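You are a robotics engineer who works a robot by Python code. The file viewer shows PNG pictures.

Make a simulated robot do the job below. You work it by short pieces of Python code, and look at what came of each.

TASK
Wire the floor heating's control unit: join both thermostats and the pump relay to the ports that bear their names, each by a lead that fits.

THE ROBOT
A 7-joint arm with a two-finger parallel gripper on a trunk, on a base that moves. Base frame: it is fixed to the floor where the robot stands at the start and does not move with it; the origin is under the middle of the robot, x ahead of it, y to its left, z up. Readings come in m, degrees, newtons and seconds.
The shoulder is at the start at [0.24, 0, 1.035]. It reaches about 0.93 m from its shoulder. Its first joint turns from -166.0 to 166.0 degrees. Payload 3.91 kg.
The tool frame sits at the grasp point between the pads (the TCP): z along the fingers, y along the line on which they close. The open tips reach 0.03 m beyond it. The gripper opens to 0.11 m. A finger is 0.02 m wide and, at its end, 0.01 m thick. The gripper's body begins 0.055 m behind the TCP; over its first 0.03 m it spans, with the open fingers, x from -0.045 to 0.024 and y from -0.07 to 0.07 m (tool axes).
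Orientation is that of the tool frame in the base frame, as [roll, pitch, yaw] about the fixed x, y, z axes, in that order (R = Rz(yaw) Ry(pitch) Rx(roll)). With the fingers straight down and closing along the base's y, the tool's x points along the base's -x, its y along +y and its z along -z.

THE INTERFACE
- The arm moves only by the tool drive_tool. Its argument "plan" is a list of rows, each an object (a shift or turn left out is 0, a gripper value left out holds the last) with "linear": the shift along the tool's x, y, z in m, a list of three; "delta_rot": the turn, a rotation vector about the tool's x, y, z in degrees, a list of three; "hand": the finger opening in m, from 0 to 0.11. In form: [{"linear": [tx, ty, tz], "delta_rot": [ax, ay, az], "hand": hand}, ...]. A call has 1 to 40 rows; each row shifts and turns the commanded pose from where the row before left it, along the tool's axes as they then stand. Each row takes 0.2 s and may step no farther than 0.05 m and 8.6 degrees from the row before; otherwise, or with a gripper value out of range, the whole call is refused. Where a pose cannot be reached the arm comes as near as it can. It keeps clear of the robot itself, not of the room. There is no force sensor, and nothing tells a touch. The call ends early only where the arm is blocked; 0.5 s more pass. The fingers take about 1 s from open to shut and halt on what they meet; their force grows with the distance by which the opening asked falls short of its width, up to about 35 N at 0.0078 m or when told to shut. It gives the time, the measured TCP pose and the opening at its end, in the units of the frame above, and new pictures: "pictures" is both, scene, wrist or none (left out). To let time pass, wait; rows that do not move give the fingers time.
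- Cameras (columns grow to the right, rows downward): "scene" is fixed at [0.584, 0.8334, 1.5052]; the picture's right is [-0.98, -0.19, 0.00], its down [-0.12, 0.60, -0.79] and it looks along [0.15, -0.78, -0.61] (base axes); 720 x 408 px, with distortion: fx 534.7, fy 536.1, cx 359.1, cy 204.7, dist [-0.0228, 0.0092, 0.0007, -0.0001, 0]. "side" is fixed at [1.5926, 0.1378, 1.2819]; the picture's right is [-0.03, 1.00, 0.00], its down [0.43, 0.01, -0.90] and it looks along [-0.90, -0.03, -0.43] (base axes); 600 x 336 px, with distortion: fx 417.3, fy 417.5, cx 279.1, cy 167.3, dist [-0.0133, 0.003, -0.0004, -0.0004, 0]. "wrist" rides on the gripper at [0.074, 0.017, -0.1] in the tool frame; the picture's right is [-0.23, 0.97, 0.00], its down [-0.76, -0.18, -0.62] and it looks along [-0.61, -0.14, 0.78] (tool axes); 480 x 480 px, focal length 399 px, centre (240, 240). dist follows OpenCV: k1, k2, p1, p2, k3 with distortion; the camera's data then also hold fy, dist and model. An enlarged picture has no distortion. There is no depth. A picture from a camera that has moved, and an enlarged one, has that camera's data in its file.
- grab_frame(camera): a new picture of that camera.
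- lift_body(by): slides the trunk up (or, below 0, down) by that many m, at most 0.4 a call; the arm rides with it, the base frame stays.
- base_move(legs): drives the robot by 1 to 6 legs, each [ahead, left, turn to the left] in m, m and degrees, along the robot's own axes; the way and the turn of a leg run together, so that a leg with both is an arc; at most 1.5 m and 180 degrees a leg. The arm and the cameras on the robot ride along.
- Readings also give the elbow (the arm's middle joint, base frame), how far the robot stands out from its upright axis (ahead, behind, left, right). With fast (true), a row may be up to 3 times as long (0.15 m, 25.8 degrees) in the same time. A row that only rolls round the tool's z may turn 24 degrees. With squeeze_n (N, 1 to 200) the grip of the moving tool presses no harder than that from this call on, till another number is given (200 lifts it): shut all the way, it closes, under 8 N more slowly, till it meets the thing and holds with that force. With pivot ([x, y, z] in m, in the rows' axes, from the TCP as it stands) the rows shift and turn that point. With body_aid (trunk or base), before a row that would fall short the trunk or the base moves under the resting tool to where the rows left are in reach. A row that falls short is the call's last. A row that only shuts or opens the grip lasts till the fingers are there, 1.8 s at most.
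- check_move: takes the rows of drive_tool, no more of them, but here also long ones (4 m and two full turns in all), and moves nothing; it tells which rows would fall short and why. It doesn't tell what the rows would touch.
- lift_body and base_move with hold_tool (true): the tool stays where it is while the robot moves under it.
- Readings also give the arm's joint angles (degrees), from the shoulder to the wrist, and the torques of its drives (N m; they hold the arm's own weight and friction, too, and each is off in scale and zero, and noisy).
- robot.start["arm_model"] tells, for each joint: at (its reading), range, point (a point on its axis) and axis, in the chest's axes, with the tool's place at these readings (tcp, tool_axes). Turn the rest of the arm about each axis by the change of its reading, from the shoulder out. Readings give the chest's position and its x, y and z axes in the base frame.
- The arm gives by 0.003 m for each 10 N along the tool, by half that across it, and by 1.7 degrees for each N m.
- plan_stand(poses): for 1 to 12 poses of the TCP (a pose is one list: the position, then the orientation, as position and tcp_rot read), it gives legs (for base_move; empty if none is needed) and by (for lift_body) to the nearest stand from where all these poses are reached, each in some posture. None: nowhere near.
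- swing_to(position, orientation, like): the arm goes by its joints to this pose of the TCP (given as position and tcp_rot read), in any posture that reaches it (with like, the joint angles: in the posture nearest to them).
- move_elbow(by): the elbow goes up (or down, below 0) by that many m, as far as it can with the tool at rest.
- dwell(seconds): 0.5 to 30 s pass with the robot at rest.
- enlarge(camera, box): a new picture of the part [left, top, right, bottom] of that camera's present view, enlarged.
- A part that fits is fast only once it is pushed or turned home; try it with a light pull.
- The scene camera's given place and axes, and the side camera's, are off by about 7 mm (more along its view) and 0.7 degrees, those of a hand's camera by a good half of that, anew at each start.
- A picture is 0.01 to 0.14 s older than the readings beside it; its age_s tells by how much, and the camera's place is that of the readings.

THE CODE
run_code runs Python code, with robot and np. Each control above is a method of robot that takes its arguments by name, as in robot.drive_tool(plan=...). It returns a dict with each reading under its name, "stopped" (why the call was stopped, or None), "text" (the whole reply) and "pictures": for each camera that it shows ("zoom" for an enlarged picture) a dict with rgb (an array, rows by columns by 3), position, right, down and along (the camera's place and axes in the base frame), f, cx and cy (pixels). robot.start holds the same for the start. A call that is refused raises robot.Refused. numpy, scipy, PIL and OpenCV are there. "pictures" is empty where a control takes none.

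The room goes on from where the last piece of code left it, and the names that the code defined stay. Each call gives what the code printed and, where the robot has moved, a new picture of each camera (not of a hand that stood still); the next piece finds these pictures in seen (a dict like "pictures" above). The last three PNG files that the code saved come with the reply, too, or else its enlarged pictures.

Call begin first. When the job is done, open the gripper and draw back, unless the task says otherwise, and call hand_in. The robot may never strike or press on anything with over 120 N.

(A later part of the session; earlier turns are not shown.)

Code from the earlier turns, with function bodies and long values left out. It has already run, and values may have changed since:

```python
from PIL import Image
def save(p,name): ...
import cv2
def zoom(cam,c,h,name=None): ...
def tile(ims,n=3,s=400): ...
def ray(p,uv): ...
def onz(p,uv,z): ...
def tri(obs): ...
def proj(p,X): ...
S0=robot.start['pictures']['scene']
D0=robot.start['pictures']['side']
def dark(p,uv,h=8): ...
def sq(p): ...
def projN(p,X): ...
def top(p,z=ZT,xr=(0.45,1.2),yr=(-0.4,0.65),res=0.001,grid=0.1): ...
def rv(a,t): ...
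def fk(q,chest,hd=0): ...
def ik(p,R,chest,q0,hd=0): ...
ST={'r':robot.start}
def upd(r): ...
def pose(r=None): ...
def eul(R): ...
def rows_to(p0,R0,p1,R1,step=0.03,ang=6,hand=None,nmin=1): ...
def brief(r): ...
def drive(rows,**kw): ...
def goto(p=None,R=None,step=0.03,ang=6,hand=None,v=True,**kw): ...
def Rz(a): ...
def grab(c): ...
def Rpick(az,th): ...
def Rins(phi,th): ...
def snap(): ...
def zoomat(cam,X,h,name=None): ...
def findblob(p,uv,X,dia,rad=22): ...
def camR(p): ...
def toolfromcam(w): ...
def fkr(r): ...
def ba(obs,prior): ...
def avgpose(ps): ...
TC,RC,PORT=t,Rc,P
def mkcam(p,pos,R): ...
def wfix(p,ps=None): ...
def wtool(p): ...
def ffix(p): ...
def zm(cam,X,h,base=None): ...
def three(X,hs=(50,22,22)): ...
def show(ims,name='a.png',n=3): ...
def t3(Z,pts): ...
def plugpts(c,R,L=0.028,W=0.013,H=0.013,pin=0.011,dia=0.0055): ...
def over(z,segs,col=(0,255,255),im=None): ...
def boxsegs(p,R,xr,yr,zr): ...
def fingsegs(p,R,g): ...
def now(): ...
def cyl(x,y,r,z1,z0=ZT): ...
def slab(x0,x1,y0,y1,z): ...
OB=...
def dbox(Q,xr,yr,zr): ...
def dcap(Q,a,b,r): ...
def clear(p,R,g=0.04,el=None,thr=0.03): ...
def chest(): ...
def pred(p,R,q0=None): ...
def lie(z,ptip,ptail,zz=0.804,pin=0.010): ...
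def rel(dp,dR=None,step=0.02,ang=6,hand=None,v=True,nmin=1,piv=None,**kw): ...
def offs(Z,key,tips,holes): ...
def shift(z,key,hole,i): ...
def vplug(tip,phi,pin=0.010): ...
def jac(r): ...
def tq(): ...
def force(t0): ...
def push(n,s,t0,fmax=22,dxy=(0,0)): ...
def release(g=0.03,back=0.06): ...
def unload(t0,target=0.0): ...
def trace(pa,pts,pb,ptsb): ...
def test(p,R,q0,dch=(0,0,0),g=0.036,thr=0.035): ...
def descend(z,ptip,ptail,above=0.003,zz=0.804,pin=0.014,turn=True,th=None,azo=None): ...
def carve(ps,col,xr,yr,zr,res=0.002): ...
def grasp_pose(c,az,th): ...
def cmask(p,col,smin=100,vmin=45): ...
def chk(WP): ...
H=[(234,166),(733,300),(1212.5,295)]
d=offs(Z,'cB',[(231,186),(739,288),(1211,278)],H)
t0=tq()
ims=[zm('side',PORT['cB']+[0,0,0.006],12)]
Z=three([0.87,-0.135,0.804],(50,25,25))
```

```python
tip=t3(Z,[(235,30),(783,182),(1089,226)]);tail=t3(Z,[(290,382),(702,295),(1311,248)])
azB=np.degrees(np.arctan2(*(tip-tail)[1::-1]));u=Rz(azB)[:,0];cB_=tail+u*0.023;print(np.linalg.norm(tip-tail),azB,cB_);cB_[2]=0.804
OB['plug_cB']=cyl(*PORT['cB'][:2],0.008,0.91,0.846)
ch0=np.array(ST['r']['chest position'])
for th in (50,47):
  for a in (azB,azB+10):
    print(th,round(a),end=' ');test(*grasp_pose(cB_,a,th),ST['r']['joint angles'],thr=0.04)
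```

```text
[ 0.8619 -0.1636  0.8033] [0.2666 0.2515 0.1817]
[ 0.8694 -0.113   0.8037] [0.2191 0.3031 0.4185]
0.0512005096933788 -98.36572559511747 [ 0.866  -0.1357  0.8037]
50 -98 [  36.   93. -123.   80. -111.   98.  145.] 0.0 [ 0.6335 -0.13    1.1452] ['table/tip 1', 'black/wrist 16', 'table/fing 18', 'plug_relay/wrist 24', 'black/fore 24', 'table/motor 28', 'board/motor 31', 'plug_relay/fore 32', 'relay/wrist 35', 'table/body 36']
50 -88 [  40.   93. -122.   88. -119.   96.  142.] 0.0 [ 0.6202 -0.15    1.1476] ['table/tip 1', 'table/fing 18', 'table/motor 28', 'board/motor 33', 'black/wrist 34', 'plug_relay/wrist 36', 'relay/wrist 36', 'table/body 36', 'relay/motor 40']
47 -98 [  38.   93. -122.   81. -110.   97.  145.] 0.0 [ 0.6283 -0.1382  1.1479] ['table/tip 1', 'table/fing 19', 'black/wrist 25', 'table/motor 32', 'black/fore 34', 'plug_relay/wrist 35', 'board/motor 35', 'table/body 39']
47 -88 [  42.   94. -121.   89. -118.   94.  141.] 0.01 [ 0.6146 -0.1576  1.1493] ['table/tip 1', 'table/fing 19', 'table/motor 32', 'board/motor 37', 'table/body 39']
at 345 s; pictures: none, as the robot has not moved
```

```python
AZ=-93;TH4=49
pg,Rg=grasp_pose(cB_,AZ,TH4)
r=goto(pg+[0,0,0.09],Rg,step=0.02,ang=5);print(clear(*pose(),0.036,r['elbow'],0.05))
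r=goto(pg+[0,0,0.028],Rg,step=0.012);print(clear(*pose(),0.036,r['elbow'],0.05))
Z=three(cB_,(70,25,25));show(Z)
```

```text
t 347.2 p [ 0.8654 -0.1162  0.9171] rot [179.8, -49.0, -92.2] g 0.0356 q [40.5, 105.6, -121.4, 91.1, -105.6, 96.9, 141.1] el [0.6132, -0.1441, 1.2198] stop None
  err mm [-1.7278 -1.8769 -0.213 ] deg [0.006  0.1311 0.6491]
[]
t 348.9 p [ 0.8683 -0.1106  0.8541] rot [179.6, -49.0, -93.2] g 0.0356 q [37.6, 99.0, -125.0, 86.3, -108.6, 94.8, 144.0] el [0.6281, -0.1348, 1.1802] stop None
  err mm [ 1.1722  3.7231 -1.213 ] deg [ 0.0142  0.262  -0.5019]
['table/tip 28', 'black/wrist 40', 'table/fing 45', 'black/motor 48', 'plug_relay/wrist 48']
at 349 s; pictures: scene, wrist, side, a.png
```

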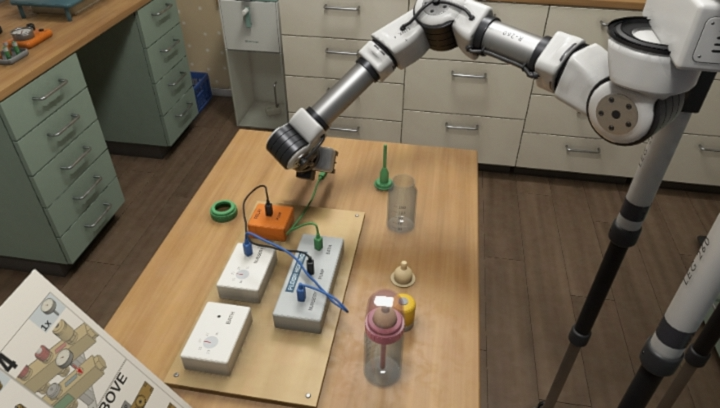

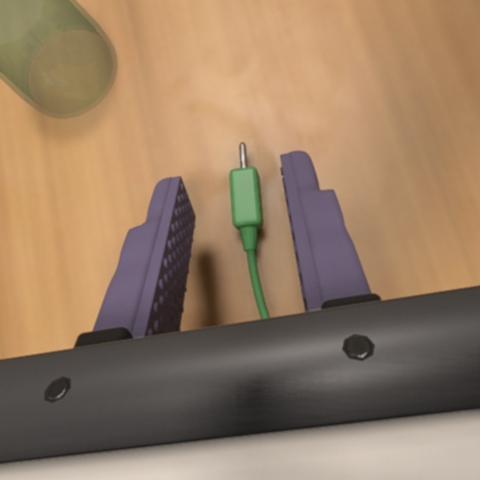

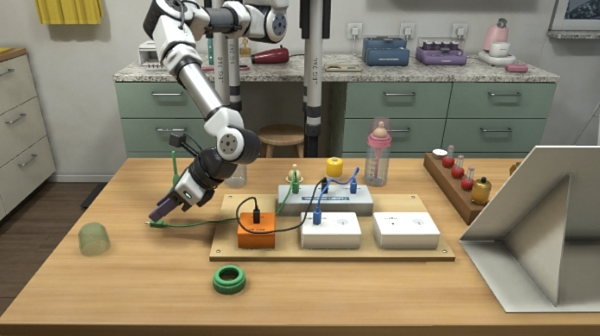

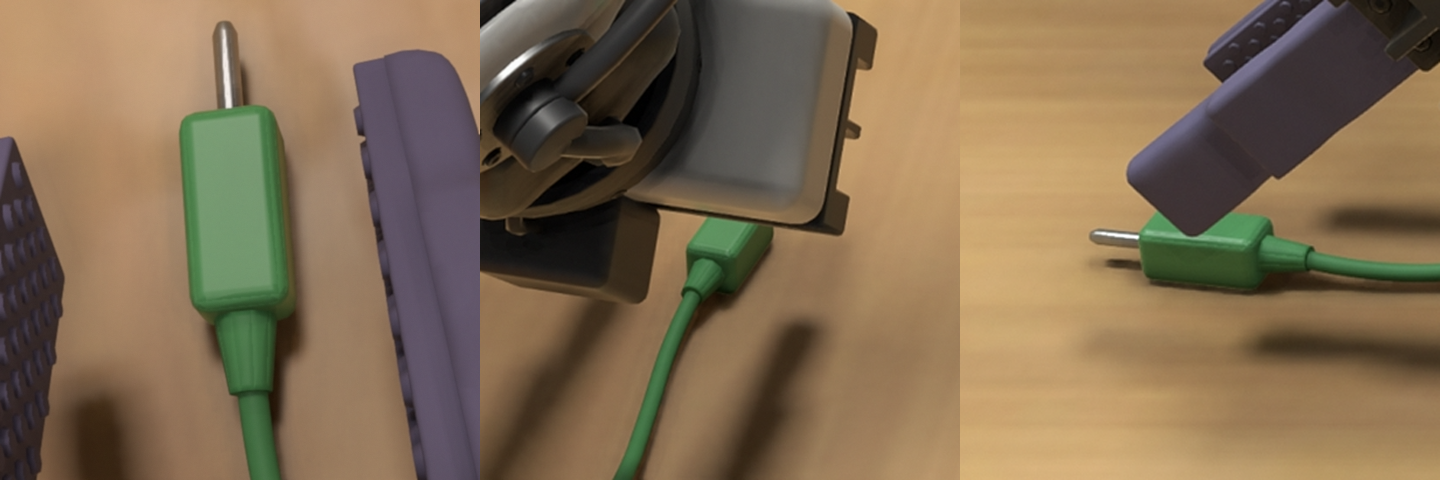

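```python
c=descend(Z[0],(225,20),(251,392),above=0.004,azo=-95,th=TH4,pin=0.0145)
print(clear(*pose(),0.034,ST['r']['elbow'],0.03))
Z=three(c,(80,20,20));show(Z)
```

```text
len 0.05115232582743355 c [ 0.8656 -0.1391  0.804 ] az -98.44391417921489
d [-0.0006 -0.0058 -0.0224] dR [-0.0301 -0.2123 -1.6222]
t 350.0 p [ 0.8683 -0.1159  0.8311] rot [-179.5, -48.9, -95.1] g 0.0356 q [37.0, 96.5, -126.2, 83.8, -109.6, 93.8, 145.1] el [0.6304, -0.1345, 1.1644] stop None
left [-0.001  -0.001  -0.0038]
['table/tip 5', 'table/fing 22', 'black/wrist 28']
at 350 s; pictures: scene, wrist, side, a.png
```

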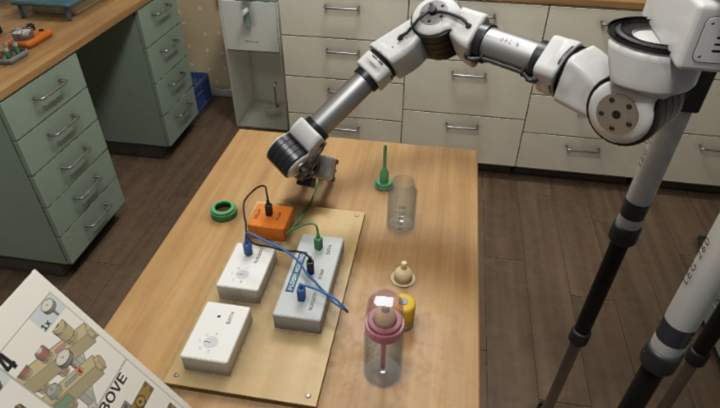

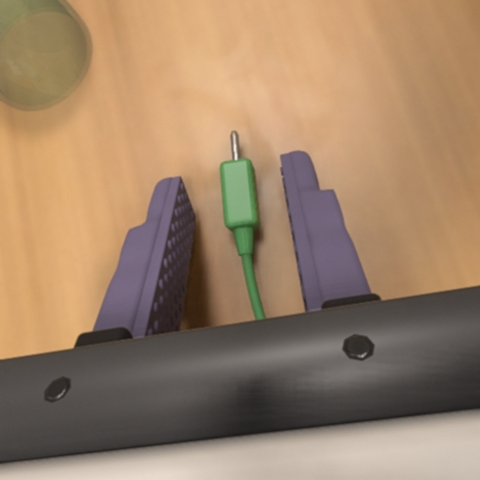

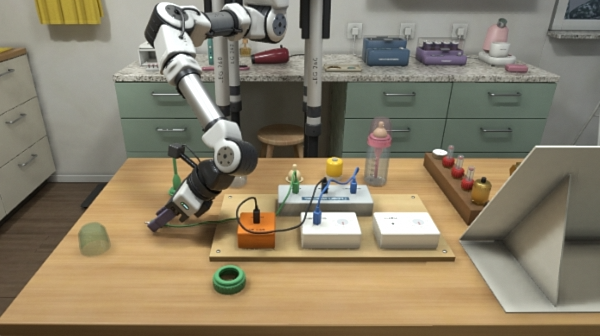

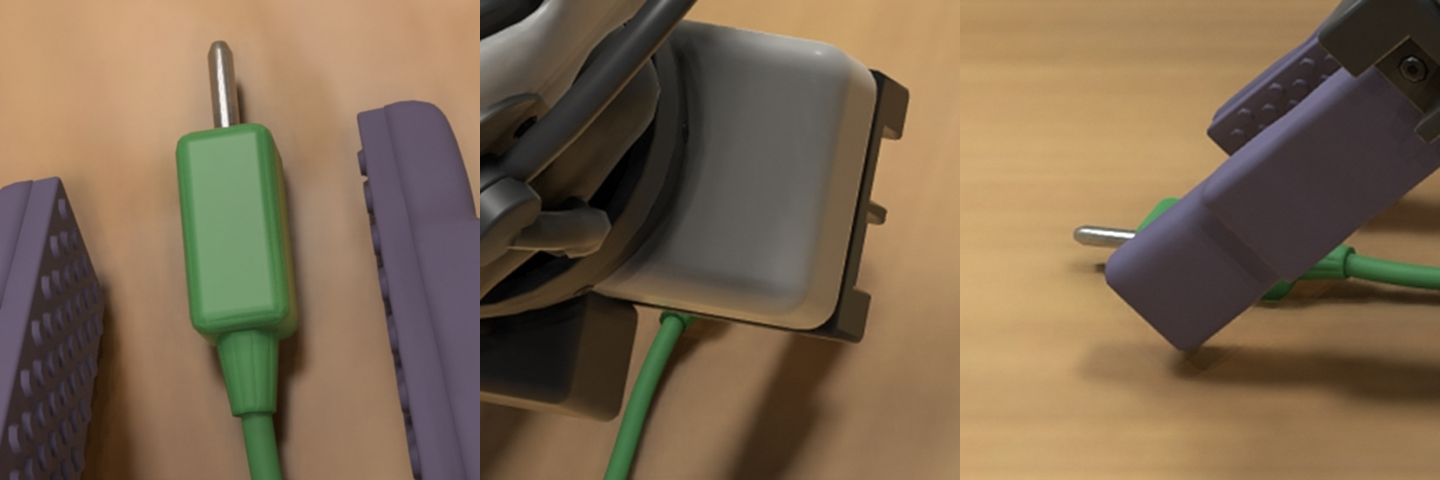

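```python
c=descend(Z[0],(219,40),(255,413),above=0.0003,azo=-95,th=TH4,pin=0.0145,turn=False)
r=drive([{'hand':0.02},{},{'hand':0.014},{},{'hand':0.0},{},{}]);brief(r)
rel([0,0,0.03],step=0.01)
r=goto([0.862,-0.07,0.97],Rpick(-90,30),step=0.012,ang=4)
p,R=now();Z=three(p+R@[0.008,0,0.043],(80,20,20));show(Z)
```

```text
len 0.051523674561432836 c [ 0.8661 -0.1398  0.804 ] az -98.29998094910519
d [-0.0008 -0.0009 -0.0035] dR [-0.1754  0.1567 -0.1631]
t 350.6 p [ 0.866  -0.118   0.8288] rot [-179.5, -48.9, -95.1] g 0.0356 q [37.2, 96.4, -126.3, 83.9, -109.7, 93.6, 145.2] el [0.6319, -0.1347, 1.1637] stop None
left [ 0.0013 -0.0005 -0.0012]
t 352.5 p [ 0.866  -0.1181  0.8286] rot [-179.5, -48.9, -95.1] g 0.0118 q [37.2, 96.4, -126.4, 83.9, -109.8, 93.6, 145.2] el [0.6319, -0.1347, 1.1637] stop None
t 353.7 p [ 0.8666 -0.1181  0.8587] rot [-179.4, -48.8, -95.1] g 0.0118 q [38.3, 99.4, -124.7, 86.1, -108.2, 95.0, 144.3] el [0.625, -0.1384, 1.1823] stop None
t 356.2 p [ 0.8605 -0.0703  0.9698] rot [180.0, -30.1, -90.2] g 0.0118 q [47.9, 108.8, -107.7, 95.4, -93.9, 92.6, 135.1] el [0.5807, -0.1729, 1.2513] stop None
  err mm [-1.5 -0.3 -0.2] deg [-0.1     0.0002 -0.2   ]
at 356 s; pictures: scene, wrist, side, a.png
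```

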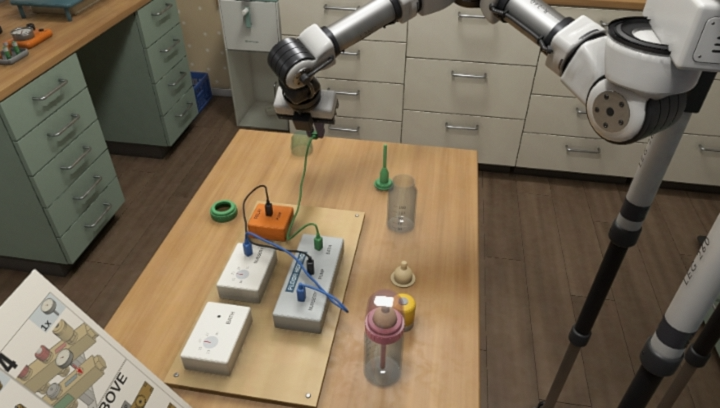

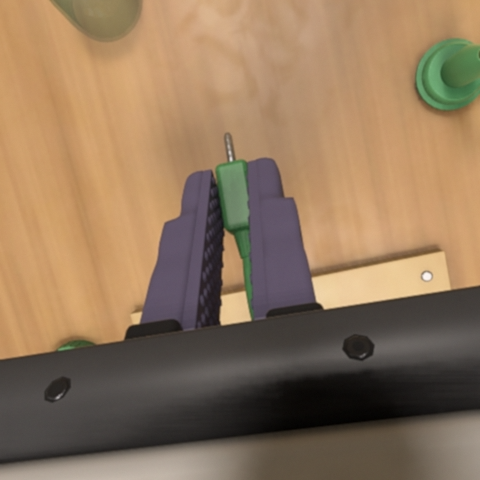

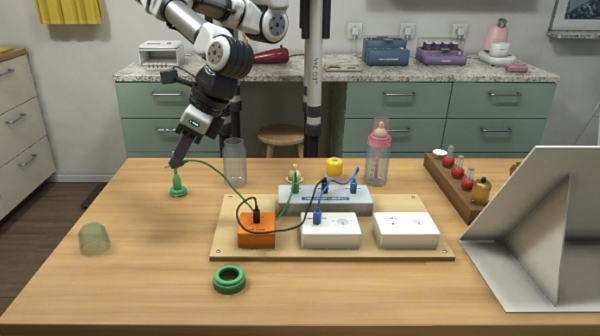

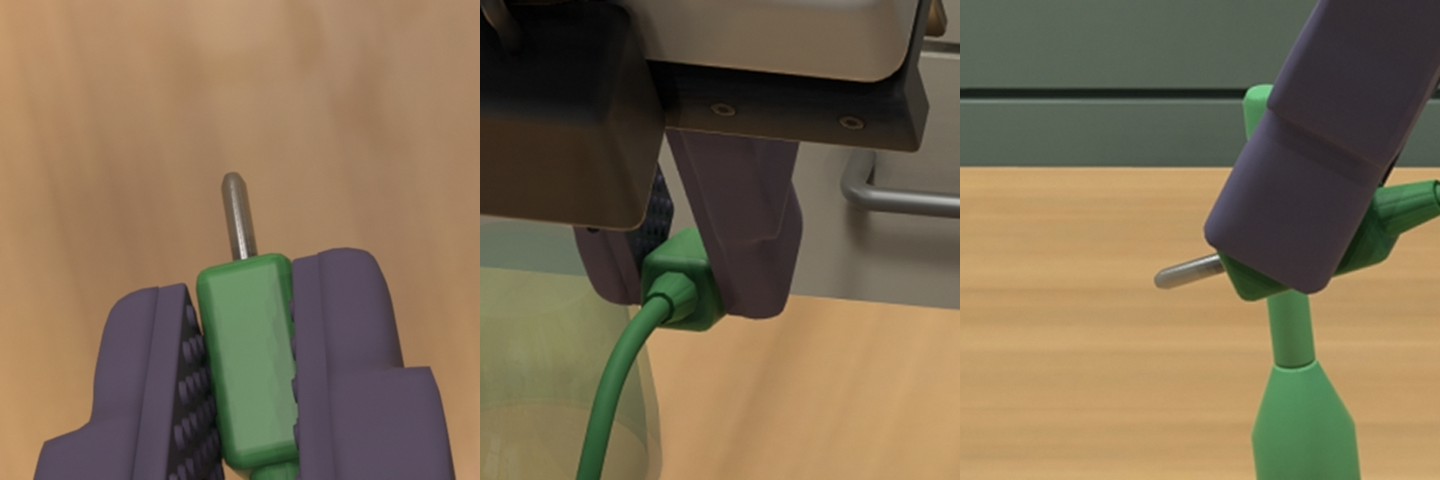

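```python
tip=t3(Z,[(232.5,172),None,(1156,282)]);TIP5=R.T@(tip-p);print(TIP5)
r=goto([0.85,0.03,1.07],Rpick(-85,8),step=0.012,ang=4)
r=goto([0.86,0.10,1.12],Rpick(-10,5),step=0.012,ang=5)
a=grab('side')['rgb']
r=goto([0.87,0.18,1.12],Rpick(70,0),step=0.012,ang=5)
b=grab('side')['rgb']
r=goto([0.87,0.25,1.09],Rpick(140,0),step=0.012,ang=5)
Image.fromarray(np.hstack([a,b]).astype(np.uint8)).save('a.png')
```

```text
[ 0.8604 -0.1077  0.9308] [0.8422 0.8422]
[0.0128 0.0001 0.0527]
t 359.1 p [0.852  0.0291 1.0691] rot [179.7, -8.1, -85.1] g 0.0118 q [49.5, 110.8, -90.4, 94.5, -75.3, 93.5, 129.7] el [0.5707, -0.1695, 1.2713] stop None
  err mm [ 2.  -0.9 -0.9] deg [-0.1253  0.2873 -0.142 ]
t 362.7 p [0.8598 0.1015 1.1199] rot [-179.7, -5.2, -10.0] g 0.0118 q [44.4, 107.5, -80.0, 93.0, -76.4, 95.9, 61.1] el [0.5948, -0.1547, 1.2599] stop None
  err mm [-0.2  1.5 -0.1] deg [ 0.2595 -0.2488  0.0267]
t 366.5 p [0.8702 0.1797 1.1225] rot [-179.6, 0.2, 70.1] g 0.0118 q [31.0, 105.4, -80.2, 82.8, -75.4, 101.6, -15.3] el [0.6418, -0.0888, 1.2476] stop None
  err mm [ 0.2 -0.3  2.5] deg [-0.0515  0.4442  0.0993]
t 369.7 p [0.8715 0.2491 1.0876] rot [179.9, 0.3, 139.8] g 0.0118 q [22.0, 100.7, -80.4, 80.4, -81.2, 101.2, -79.5] el [0.6654, -0.0389, 1.2194] stop None
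  err mm [ 1.5 -0.9 -2.4] deg [-0.1167 -0.2939 -0.1997]
at 370 s; pictures: scene, wrist, side, a.png
```

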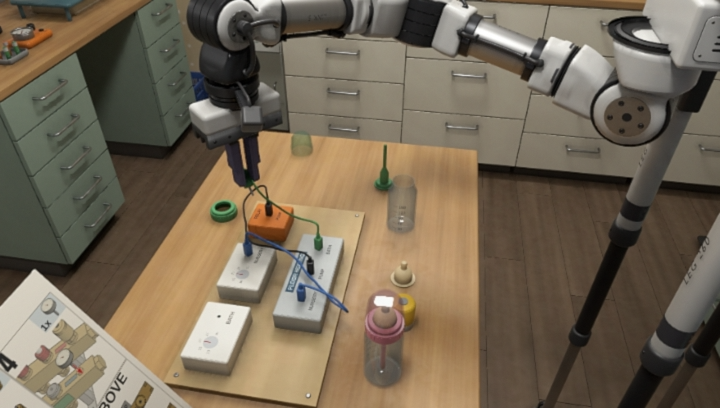

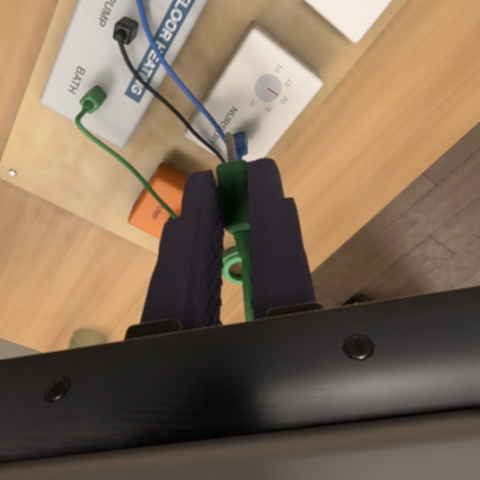

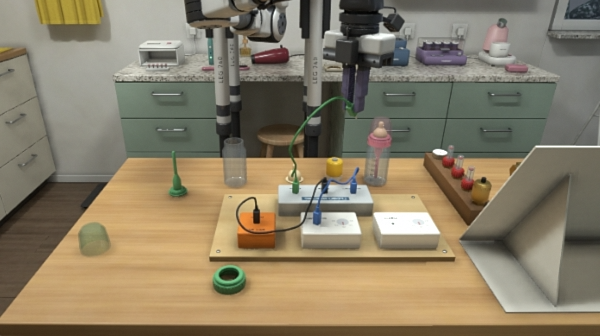

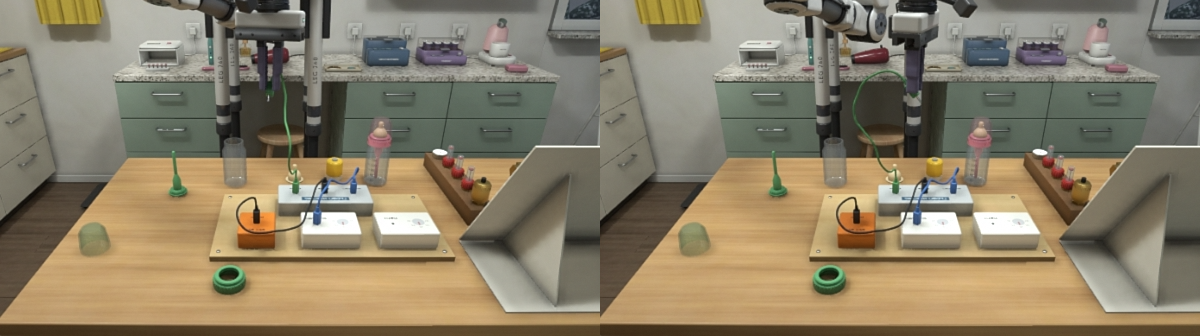

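```python
Ri=Rins(155,49)
pt=PORT['tB']+[0,0,0.012]-Ri@TIP5
print(clear(pt-[0,0,0.026],Ri,0.026,pred(pt,Ri)[2],0.05))
r=goto([0.885,0.305,1.02],Rins(150,62),step=0.012,ang=4)
r=goto(pt+[0,0,0.045],Ri,step=0.01,ang=3);print(clear(*pose(),0.012,r['elbow'],0.05))
a=grab('scene')['rgb']
r=goto(pt,Ri,step=0.008);print(clear(*pose(),0.012,r['elbow'],0.05))
Z=three(PORT['tB']+[0,0,0.014],(60,20,18));show(Z)
```

```text
['tB/tip 4', 'tB/fing 24', 'blue/body 28', 'plug_cN/body 30', 'board/tip 40', 'ctl/fing 42', 'tN/tip 46', 'ctl/tip 47', 'rack/cam 48', 'blue/motor 49', 'ctl/body 49', 'tB/body 49']
t 372.0 p [0.8823 0.3055 1.0204] rot [179.8, 28.1, 150.0] g 0.0118 q [13.3, 102.8, -94.8, 89.8, -104.0, 93.0, -74.1] el [0.6755, 0.0136, 1.222] stop None
  err mm [-2.7  0.5  0.4] deg [ 0.1029 -0.1749  0.094 ]
t 374.2 p [0.8927 0.3456 0.9501] rot [-180.0, 40.7, 155.0] g 0.0118 q [5.1, 99.5, -105.8, 88.8, -118.6, 88.6, -67.8] el [0.6857, 0.0617, 1.1949] stop None
  err mm [ 0.891  -0.9148 -0.8474] deg [ 0.1268  0.2719 -0.    ]
[]
t 375.8 p [0.8909 0.3458 0.9066] rot [-179.4, 40.9, 155.4] g 0.0118 q [3.8, 96.2, -109.1, 87.7, -121.4, 86.6, -65.7] el [0.688, 0.07, 1.1721] stop None
  err mm [-0.909  -0.7148  0.6526] deg [-0.3694  0.2809  0.0068]
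['tB/tip 30', 'blue/body 32', 'plug_cN/body 46']
at 376 s; pictures: scene, wrist, side, a.png
```

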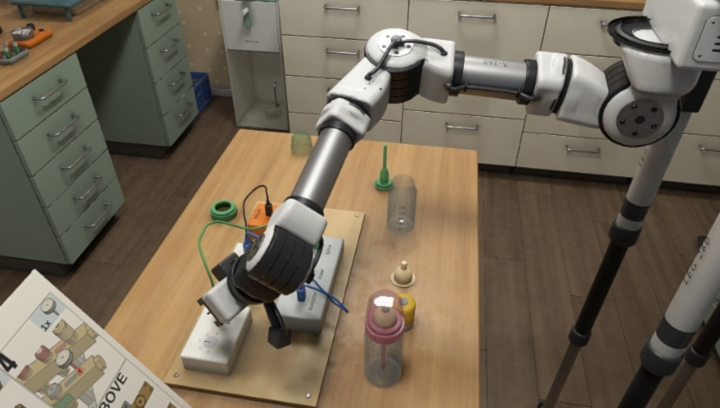

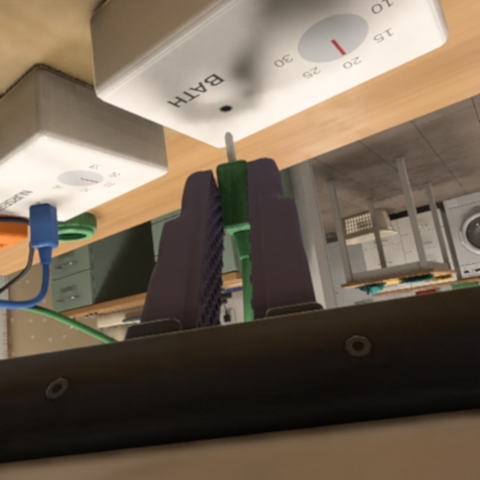

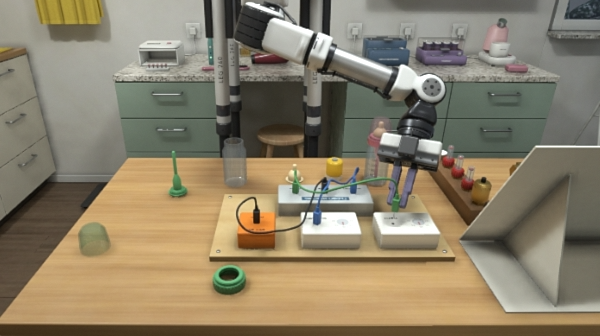

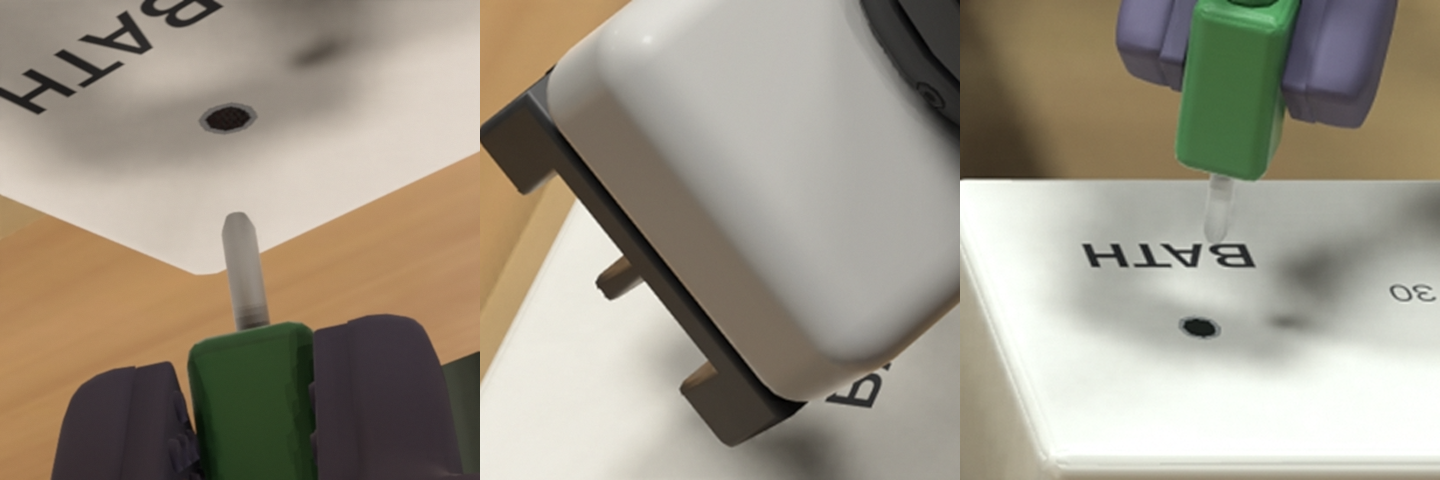

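```python
H=[(228.5,118.5),None,(1200,327.5)]
d=offs(Z,'tB',[(235.5,214),None,(1215.5,240)],H)
ims=[over(shift(Z[i],'tB',H[i],i),vplug(PORT['tB']+d,155,0.0147)) for i in (0,2)]
rel([-d[0],-d[1],0.0025-d[2]],step=0.005)
Z=three(PORT['tB']+[0,0,0.006],(40,14,12));show([Z[0],Z[2]]+ims,n=2)
```

```text
tip-hole mm [-3.6324  1.5012 12.3924] res [ 0.0162 -0.0073 -0.0159 -0.0077]
t 376.9 p [0.8955 0.3464 0.8963] rot [-179.5, 40.9, 155.3] g 0.0118 q [3.8, 95.2, -109.0, 86.7, -122.4, 86.3, -66.1] el [0.6867, 0.0679, 1.1631] stop None
at 377 s; pictures: scene, wrist, side, a.png
```

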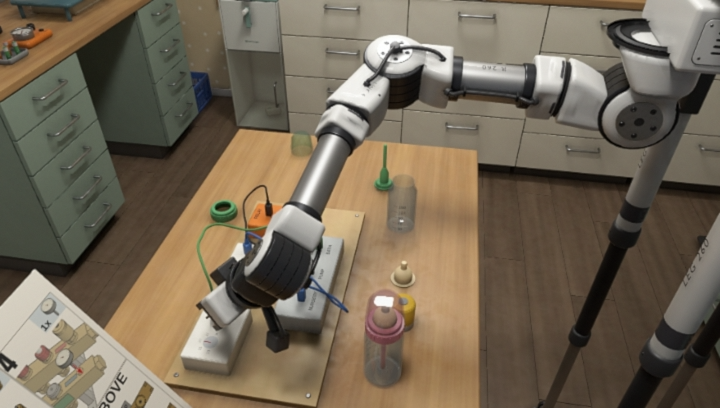

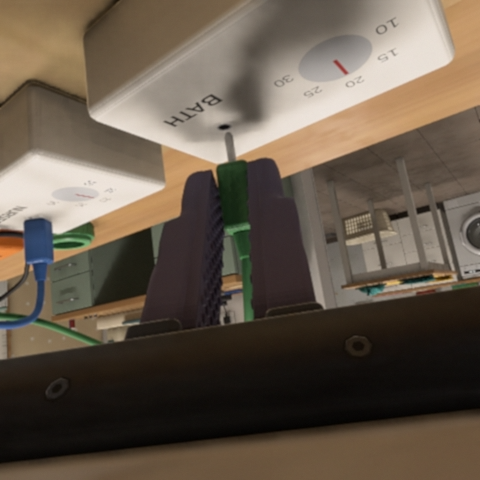

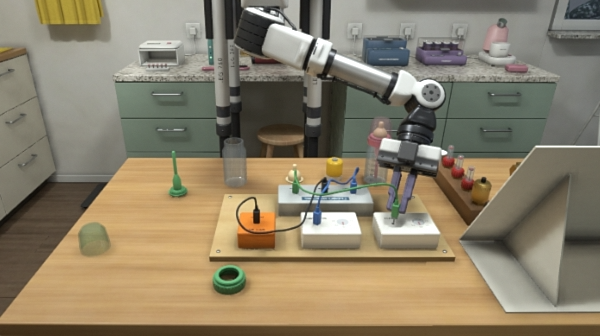

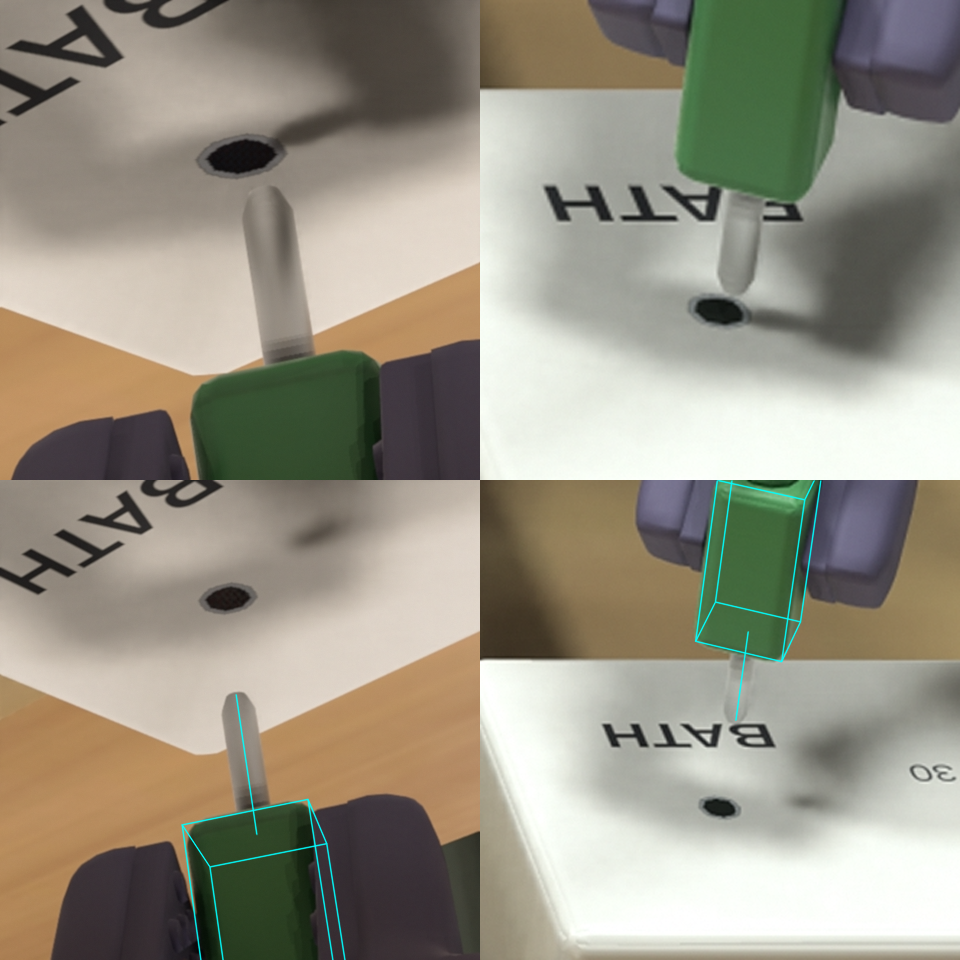

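```python
H=[(241,156.5),None,(719.5+480,310.5)]
d=offs(Z,'tB',[(264,188),None,(735+480,291)],H)
rel([-d[0],-d[1],0]);upd(robot.dwell(seconds=0.5))
Z=three(PORT['tB']+[0,0,0.006],(40,14,12));show([Z[0],Z[2]],n=2)
```

```text
tip-hole mm [0.5222 1.0679 2.5395] res [-0.0165  0.0074  0.0157  0.0076]
t 377.4 p [0.8955 0.344  0.8967] rot [-179.5, 40.9, 155.4] g 0.0118 q [4.0, 95.2, -109.1, 87.0, -122.4, 86.3, -66.0] el [0.688, 0.0693, 1.1617] stop None
at 378 s; pictures: scene, wrist, side, a.png
```

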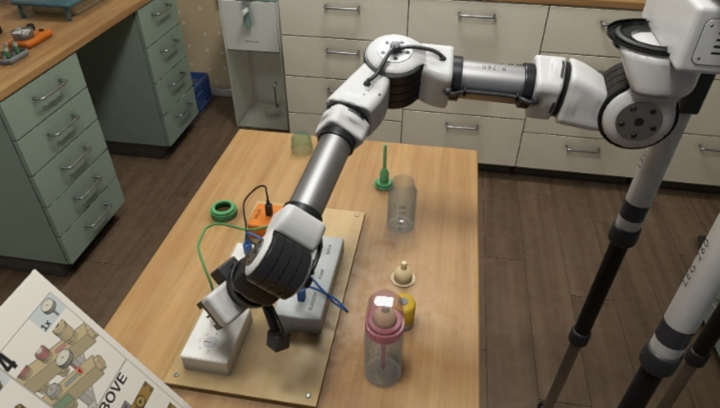

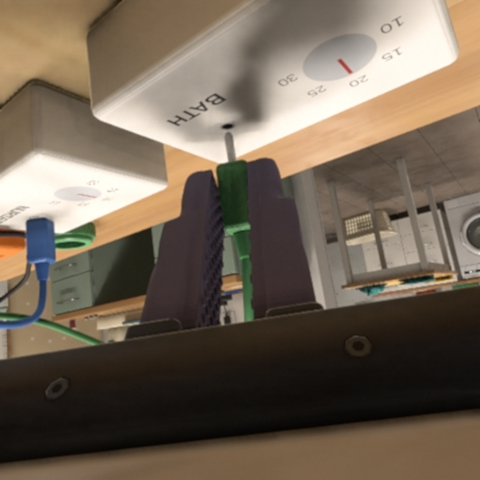

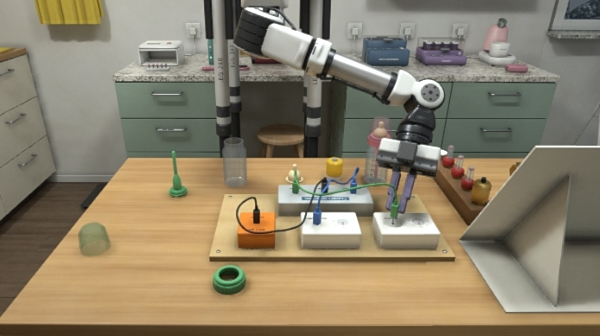

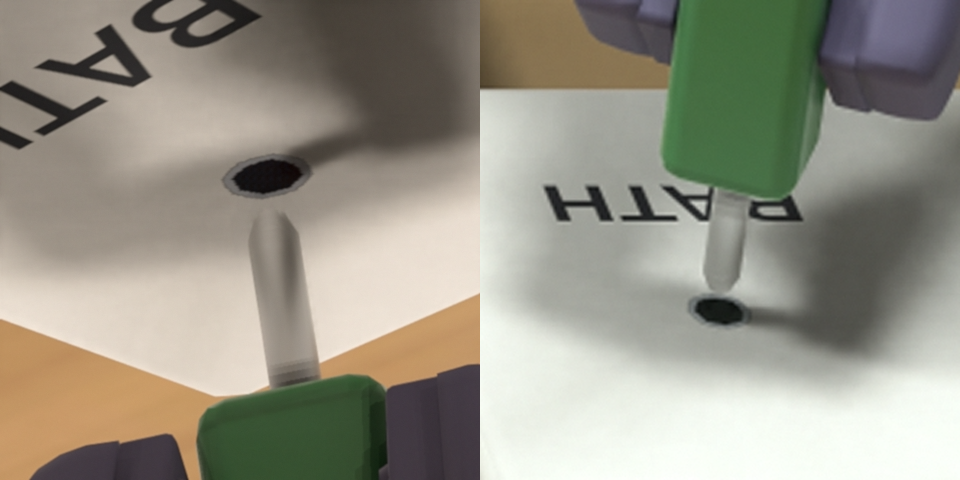

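```python
H=[(267,176.5),None,(719.5+480,310.5)]
d=offs(Z,'tB',[(270,212),None,(720.5+480,288)],H)
t0=tq()
push(1,0.003,t0,dxy=(-d[0],-d[1]))
push(2,0.003,t0,fmax=9)
Z=three(PORT['tB']+[0,0,0.006],(40,14,12));show([Z[0],Z[2]],n=2)
```

```text
tip-hole mm [-0.0248 -0.1768  2.4959] res [-0.0161  0.0074  0.0152  0.0076]
[0.8944 0.344  0.894 ] [-179.5, 40.9, 155.3] 0.0118 F [-1.3 -0.7  1.6] None
[0.8946 0.3452 0.8901] [-179.5, 40.9, 155.3] 0.0118 F [0.1 0.7 2.1] None
[0.8941 0.345  0.8898] [-179.6, 41.2, 155.4] 0.0118 F [-0.2 -0.3  5. ] None
at 380 s; pictures: scene, wrist, side, a.png
```

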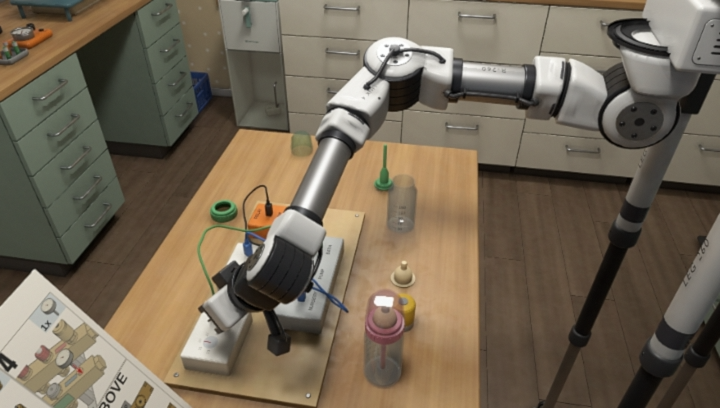

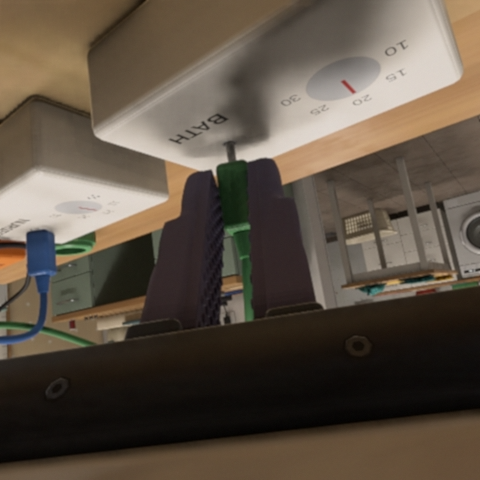

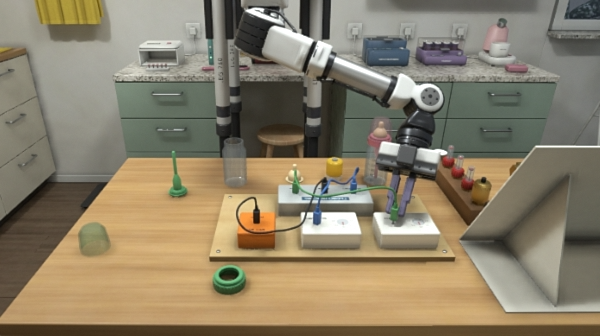

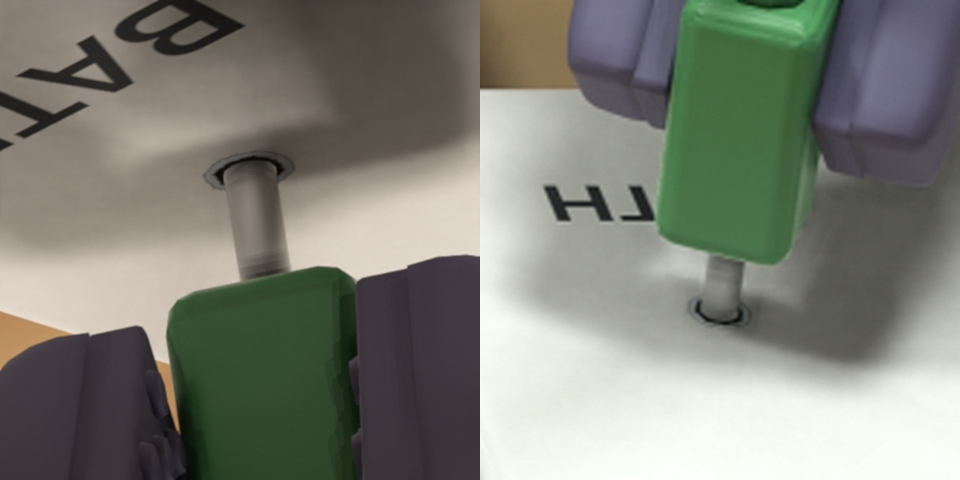

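```python
push(12,0.002,t0,fmax=20)
ims=[zm('side',PORT['tB']+[0,0,0.006],12),zm('wrist',PORT['tB']+[0,0,0.006],40)]
unload(t0,-3.5)
ims.append(zm('side',PORT['tB']+[0,0,0.006],12))
ims.append(over(shift(ims[-1],'tB',H[2],2),vplug(PORT['tB']-[0,0,0.010],155)));show(ims,n=2)
```

```text
[0.8938 0.3452 0.8875] [-179.5, 41.2, 155.4] 0.0118 F [-0.6 -0.6  4.7] None
[0.8949 0.3455 0.8866] [-179.6, 41.2, 155.3] 0.0118 F [ 0.1 -0.   6.7] None
[0.8949 0.3464 0.8862] [-179.6, 41.2, 155.3] 0.0118 F [-2.2 -0.   9.5] None
[0.8944 0.3455 0.8847] [-179.6, 41.3, 155.3] 0.0118 F [-2.6 -0.2 11.7] None
[0.8952 0.3459 0.8829] [-179.3, 41.4, 155.4] 0.0118 F [-2.8 -2.  10.6] None
[0.8945 0.3459 0.8812] [-179.6, 41.3, 155.2] 0.0118 F [-0.3 -1.  10.7] None
[0.8937 0.3447 0.881 ] [-179.6, 41.6, 155.1] 0.0118 F [-0.1 -0.9 12.9] None
[0.8935 0.3447 0.8809] [-179.8, 41.8, 155.1] 0.0118 F [-1.7 -0.8 18.7] None
[0.8935 0.3448 0.8808] [-179.8, 41.8, 155.0] 0.0118 F [-0.7 -0.1 20.8] None
[0.8935 0.3448 0.8808] [-179.8, 41.8, 155.0] 0.0118 F [-0.  -1.2 14.9] None
[0.8937 0.3448 0.8809] [-179.5, 41.6, 155.2] 0.0118 F [-1.9 -1.7  9.4] None
[0.8938 0.3447 0.881 ] [-179.6, 41.4, 155.3] 0.0118 F [1.8 0.8 2.5] None
[0.8942 0.3447 0.8813] [-179.3, 40.9, 155.4] 0.0118 F [-2.5 -1.4  0.8] None
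[0.8942 0.3446 0.8813] [-179.3, 40.8, 155.5] 0.0118 F [ 0.8  0.7 -3.7] None
at 389 s; pictures: scene, wrist, side, a.png
```

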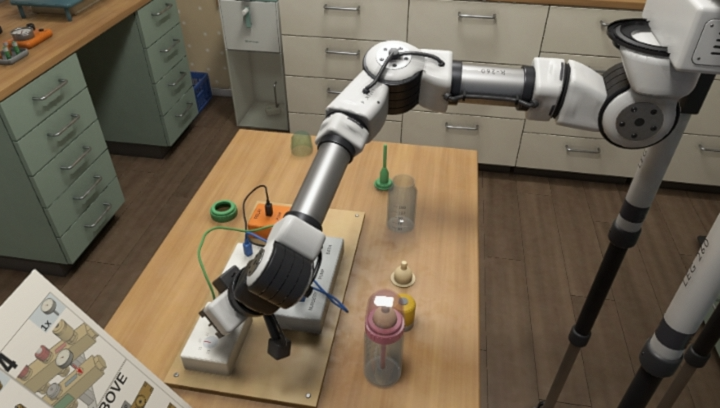

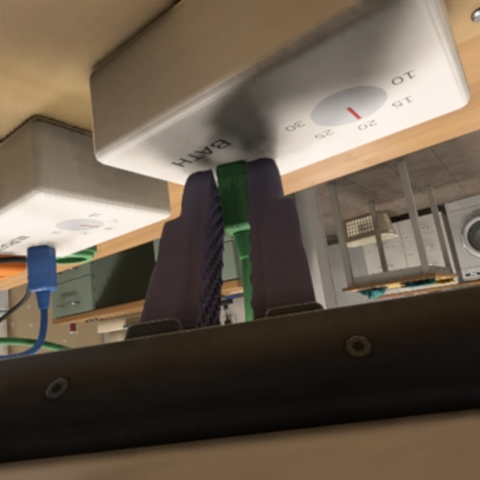

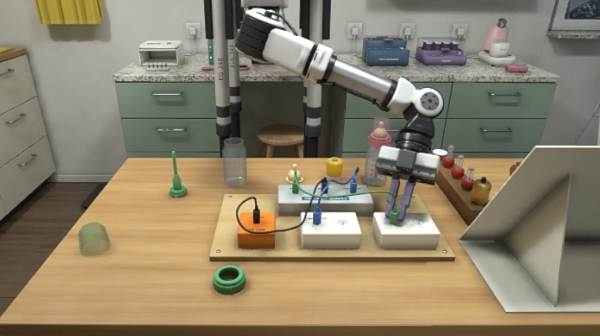

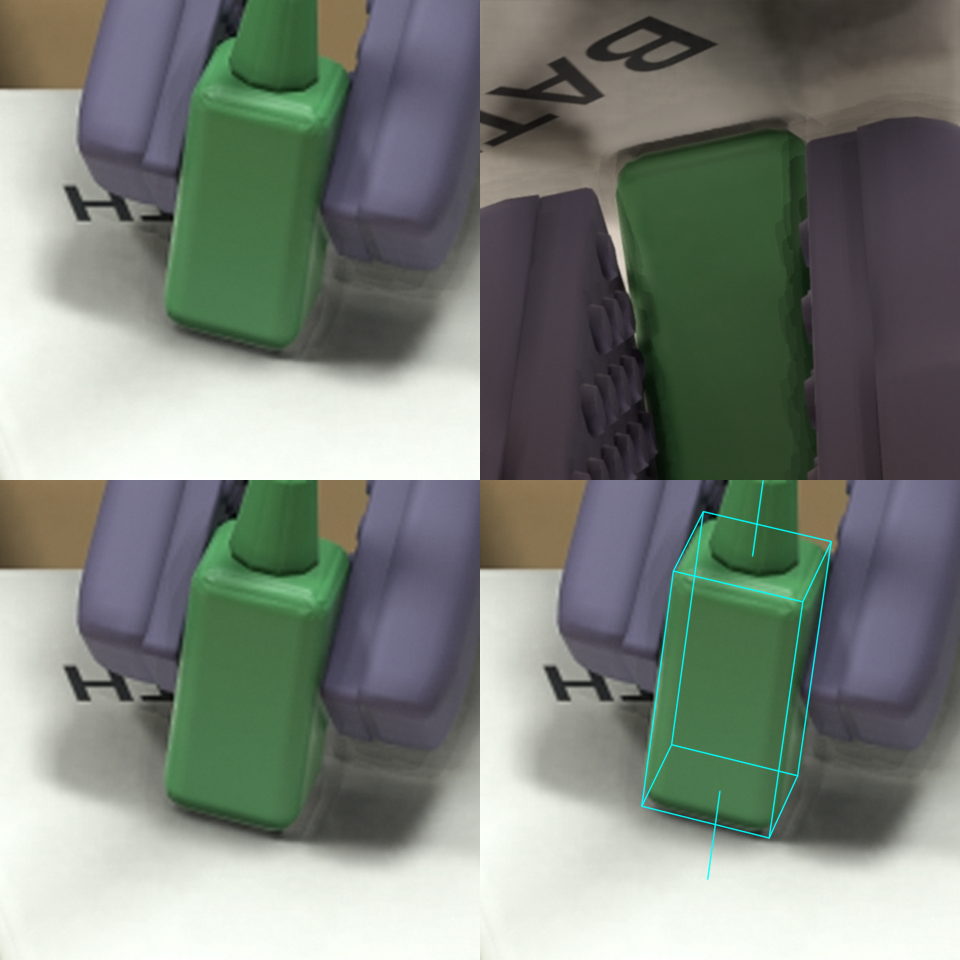

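```python
push(1,0.0012,t0)
release(0.028,0.04)
r=rel([0.0,-0.01,0.14],step=0.02)
r=goto([0.74,0.25,1.15],Rpick(130,0),step=0.025,ang=6,hand=0.11)
r=goto([0.62,0.2,1.22],Rpick(150,0),step=0.025,ang=6)
r=upd(robot.dwell(seconds=4))
ks=['relay','cP','tN','cN','tB','cB']
show([zm('side',PORT[k]+[0,0,0.012],14) for k in ks],'a.png')
show([zm('scene',PORT[k]+[0,0,0.012],16) for k in ks],'b.png')
s1=grab('scene')['rgb'].astype(float);d1=grab('side')['rgb'].astype(float)
df=lambda a,b: np.clip(np.abs(a*b.mean()/a.mean()-b)*4,0,255).astype(np.uint8)
A=df(s1,S0['rgb'].astype(float));Bd=cv2.resize(df(d1,D0['rgb'].astype(float)),(720,403))
zc=robot.enlarge(camera='scene',box=[150,150,420,380])['pictures']['zoom']['rgb'].astype(np.uint8)
Image.fromarray(np.vstack([A,Bd,zc])).save('c.png')
```

```text
[0.8941 0.3446 0.8813] [-179.5, 40.9, 155.2] 0.0118 F [-0.5  0.3  0.9] None
t 392.0 p [0.8725 0.355  0.9106] rot [-179.6, 41.1, 155.2] g 0.0278 q [3.1, 96.6, -108.3, 90.2, -121.0, 89.0, -63.4] el [0.6853, 0.0738, 1.1744] stop None
t 394.0 p [0.8718 0.346  1.0501] rot [-179.5, 40.9, 155.4] g 0.0278 q [7.2, 107.2, -97.9, 92.5, -111.6, 95.5, -71.1] el [0.6712, 0.052, 1.2463] stop None
t 396.2 p [0.7396 0.2489 1.1492] rot [179.8, 0.0, 130.0] g 0.1101 q [30.7, 106.8, -71.2, 103.8, -68.9, 103.3, -51.5] el [0.6347, -0.0843, 1.2576] stop None
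  err mm [-0.4 -1.1 -0.8] deg [ 0.1286 -0.1532 -0.    ]
t 397.8 p [0.6188 0.1997 1.2193] rot [179.9, -0.1, 149.7] g 0.1101 q [41.6, 111.0, -54.2, 118.5, -52.8, 107.8, -59.6] el [0.59, -0.1376, 1.2936] stop None
  err mm [-1.2 -0.3 -0.7] deg [ 0.1367  0.0362 -0.3001]
at 402 s; pictures: scene, wrist, side, a.png, b.png, c.png
```

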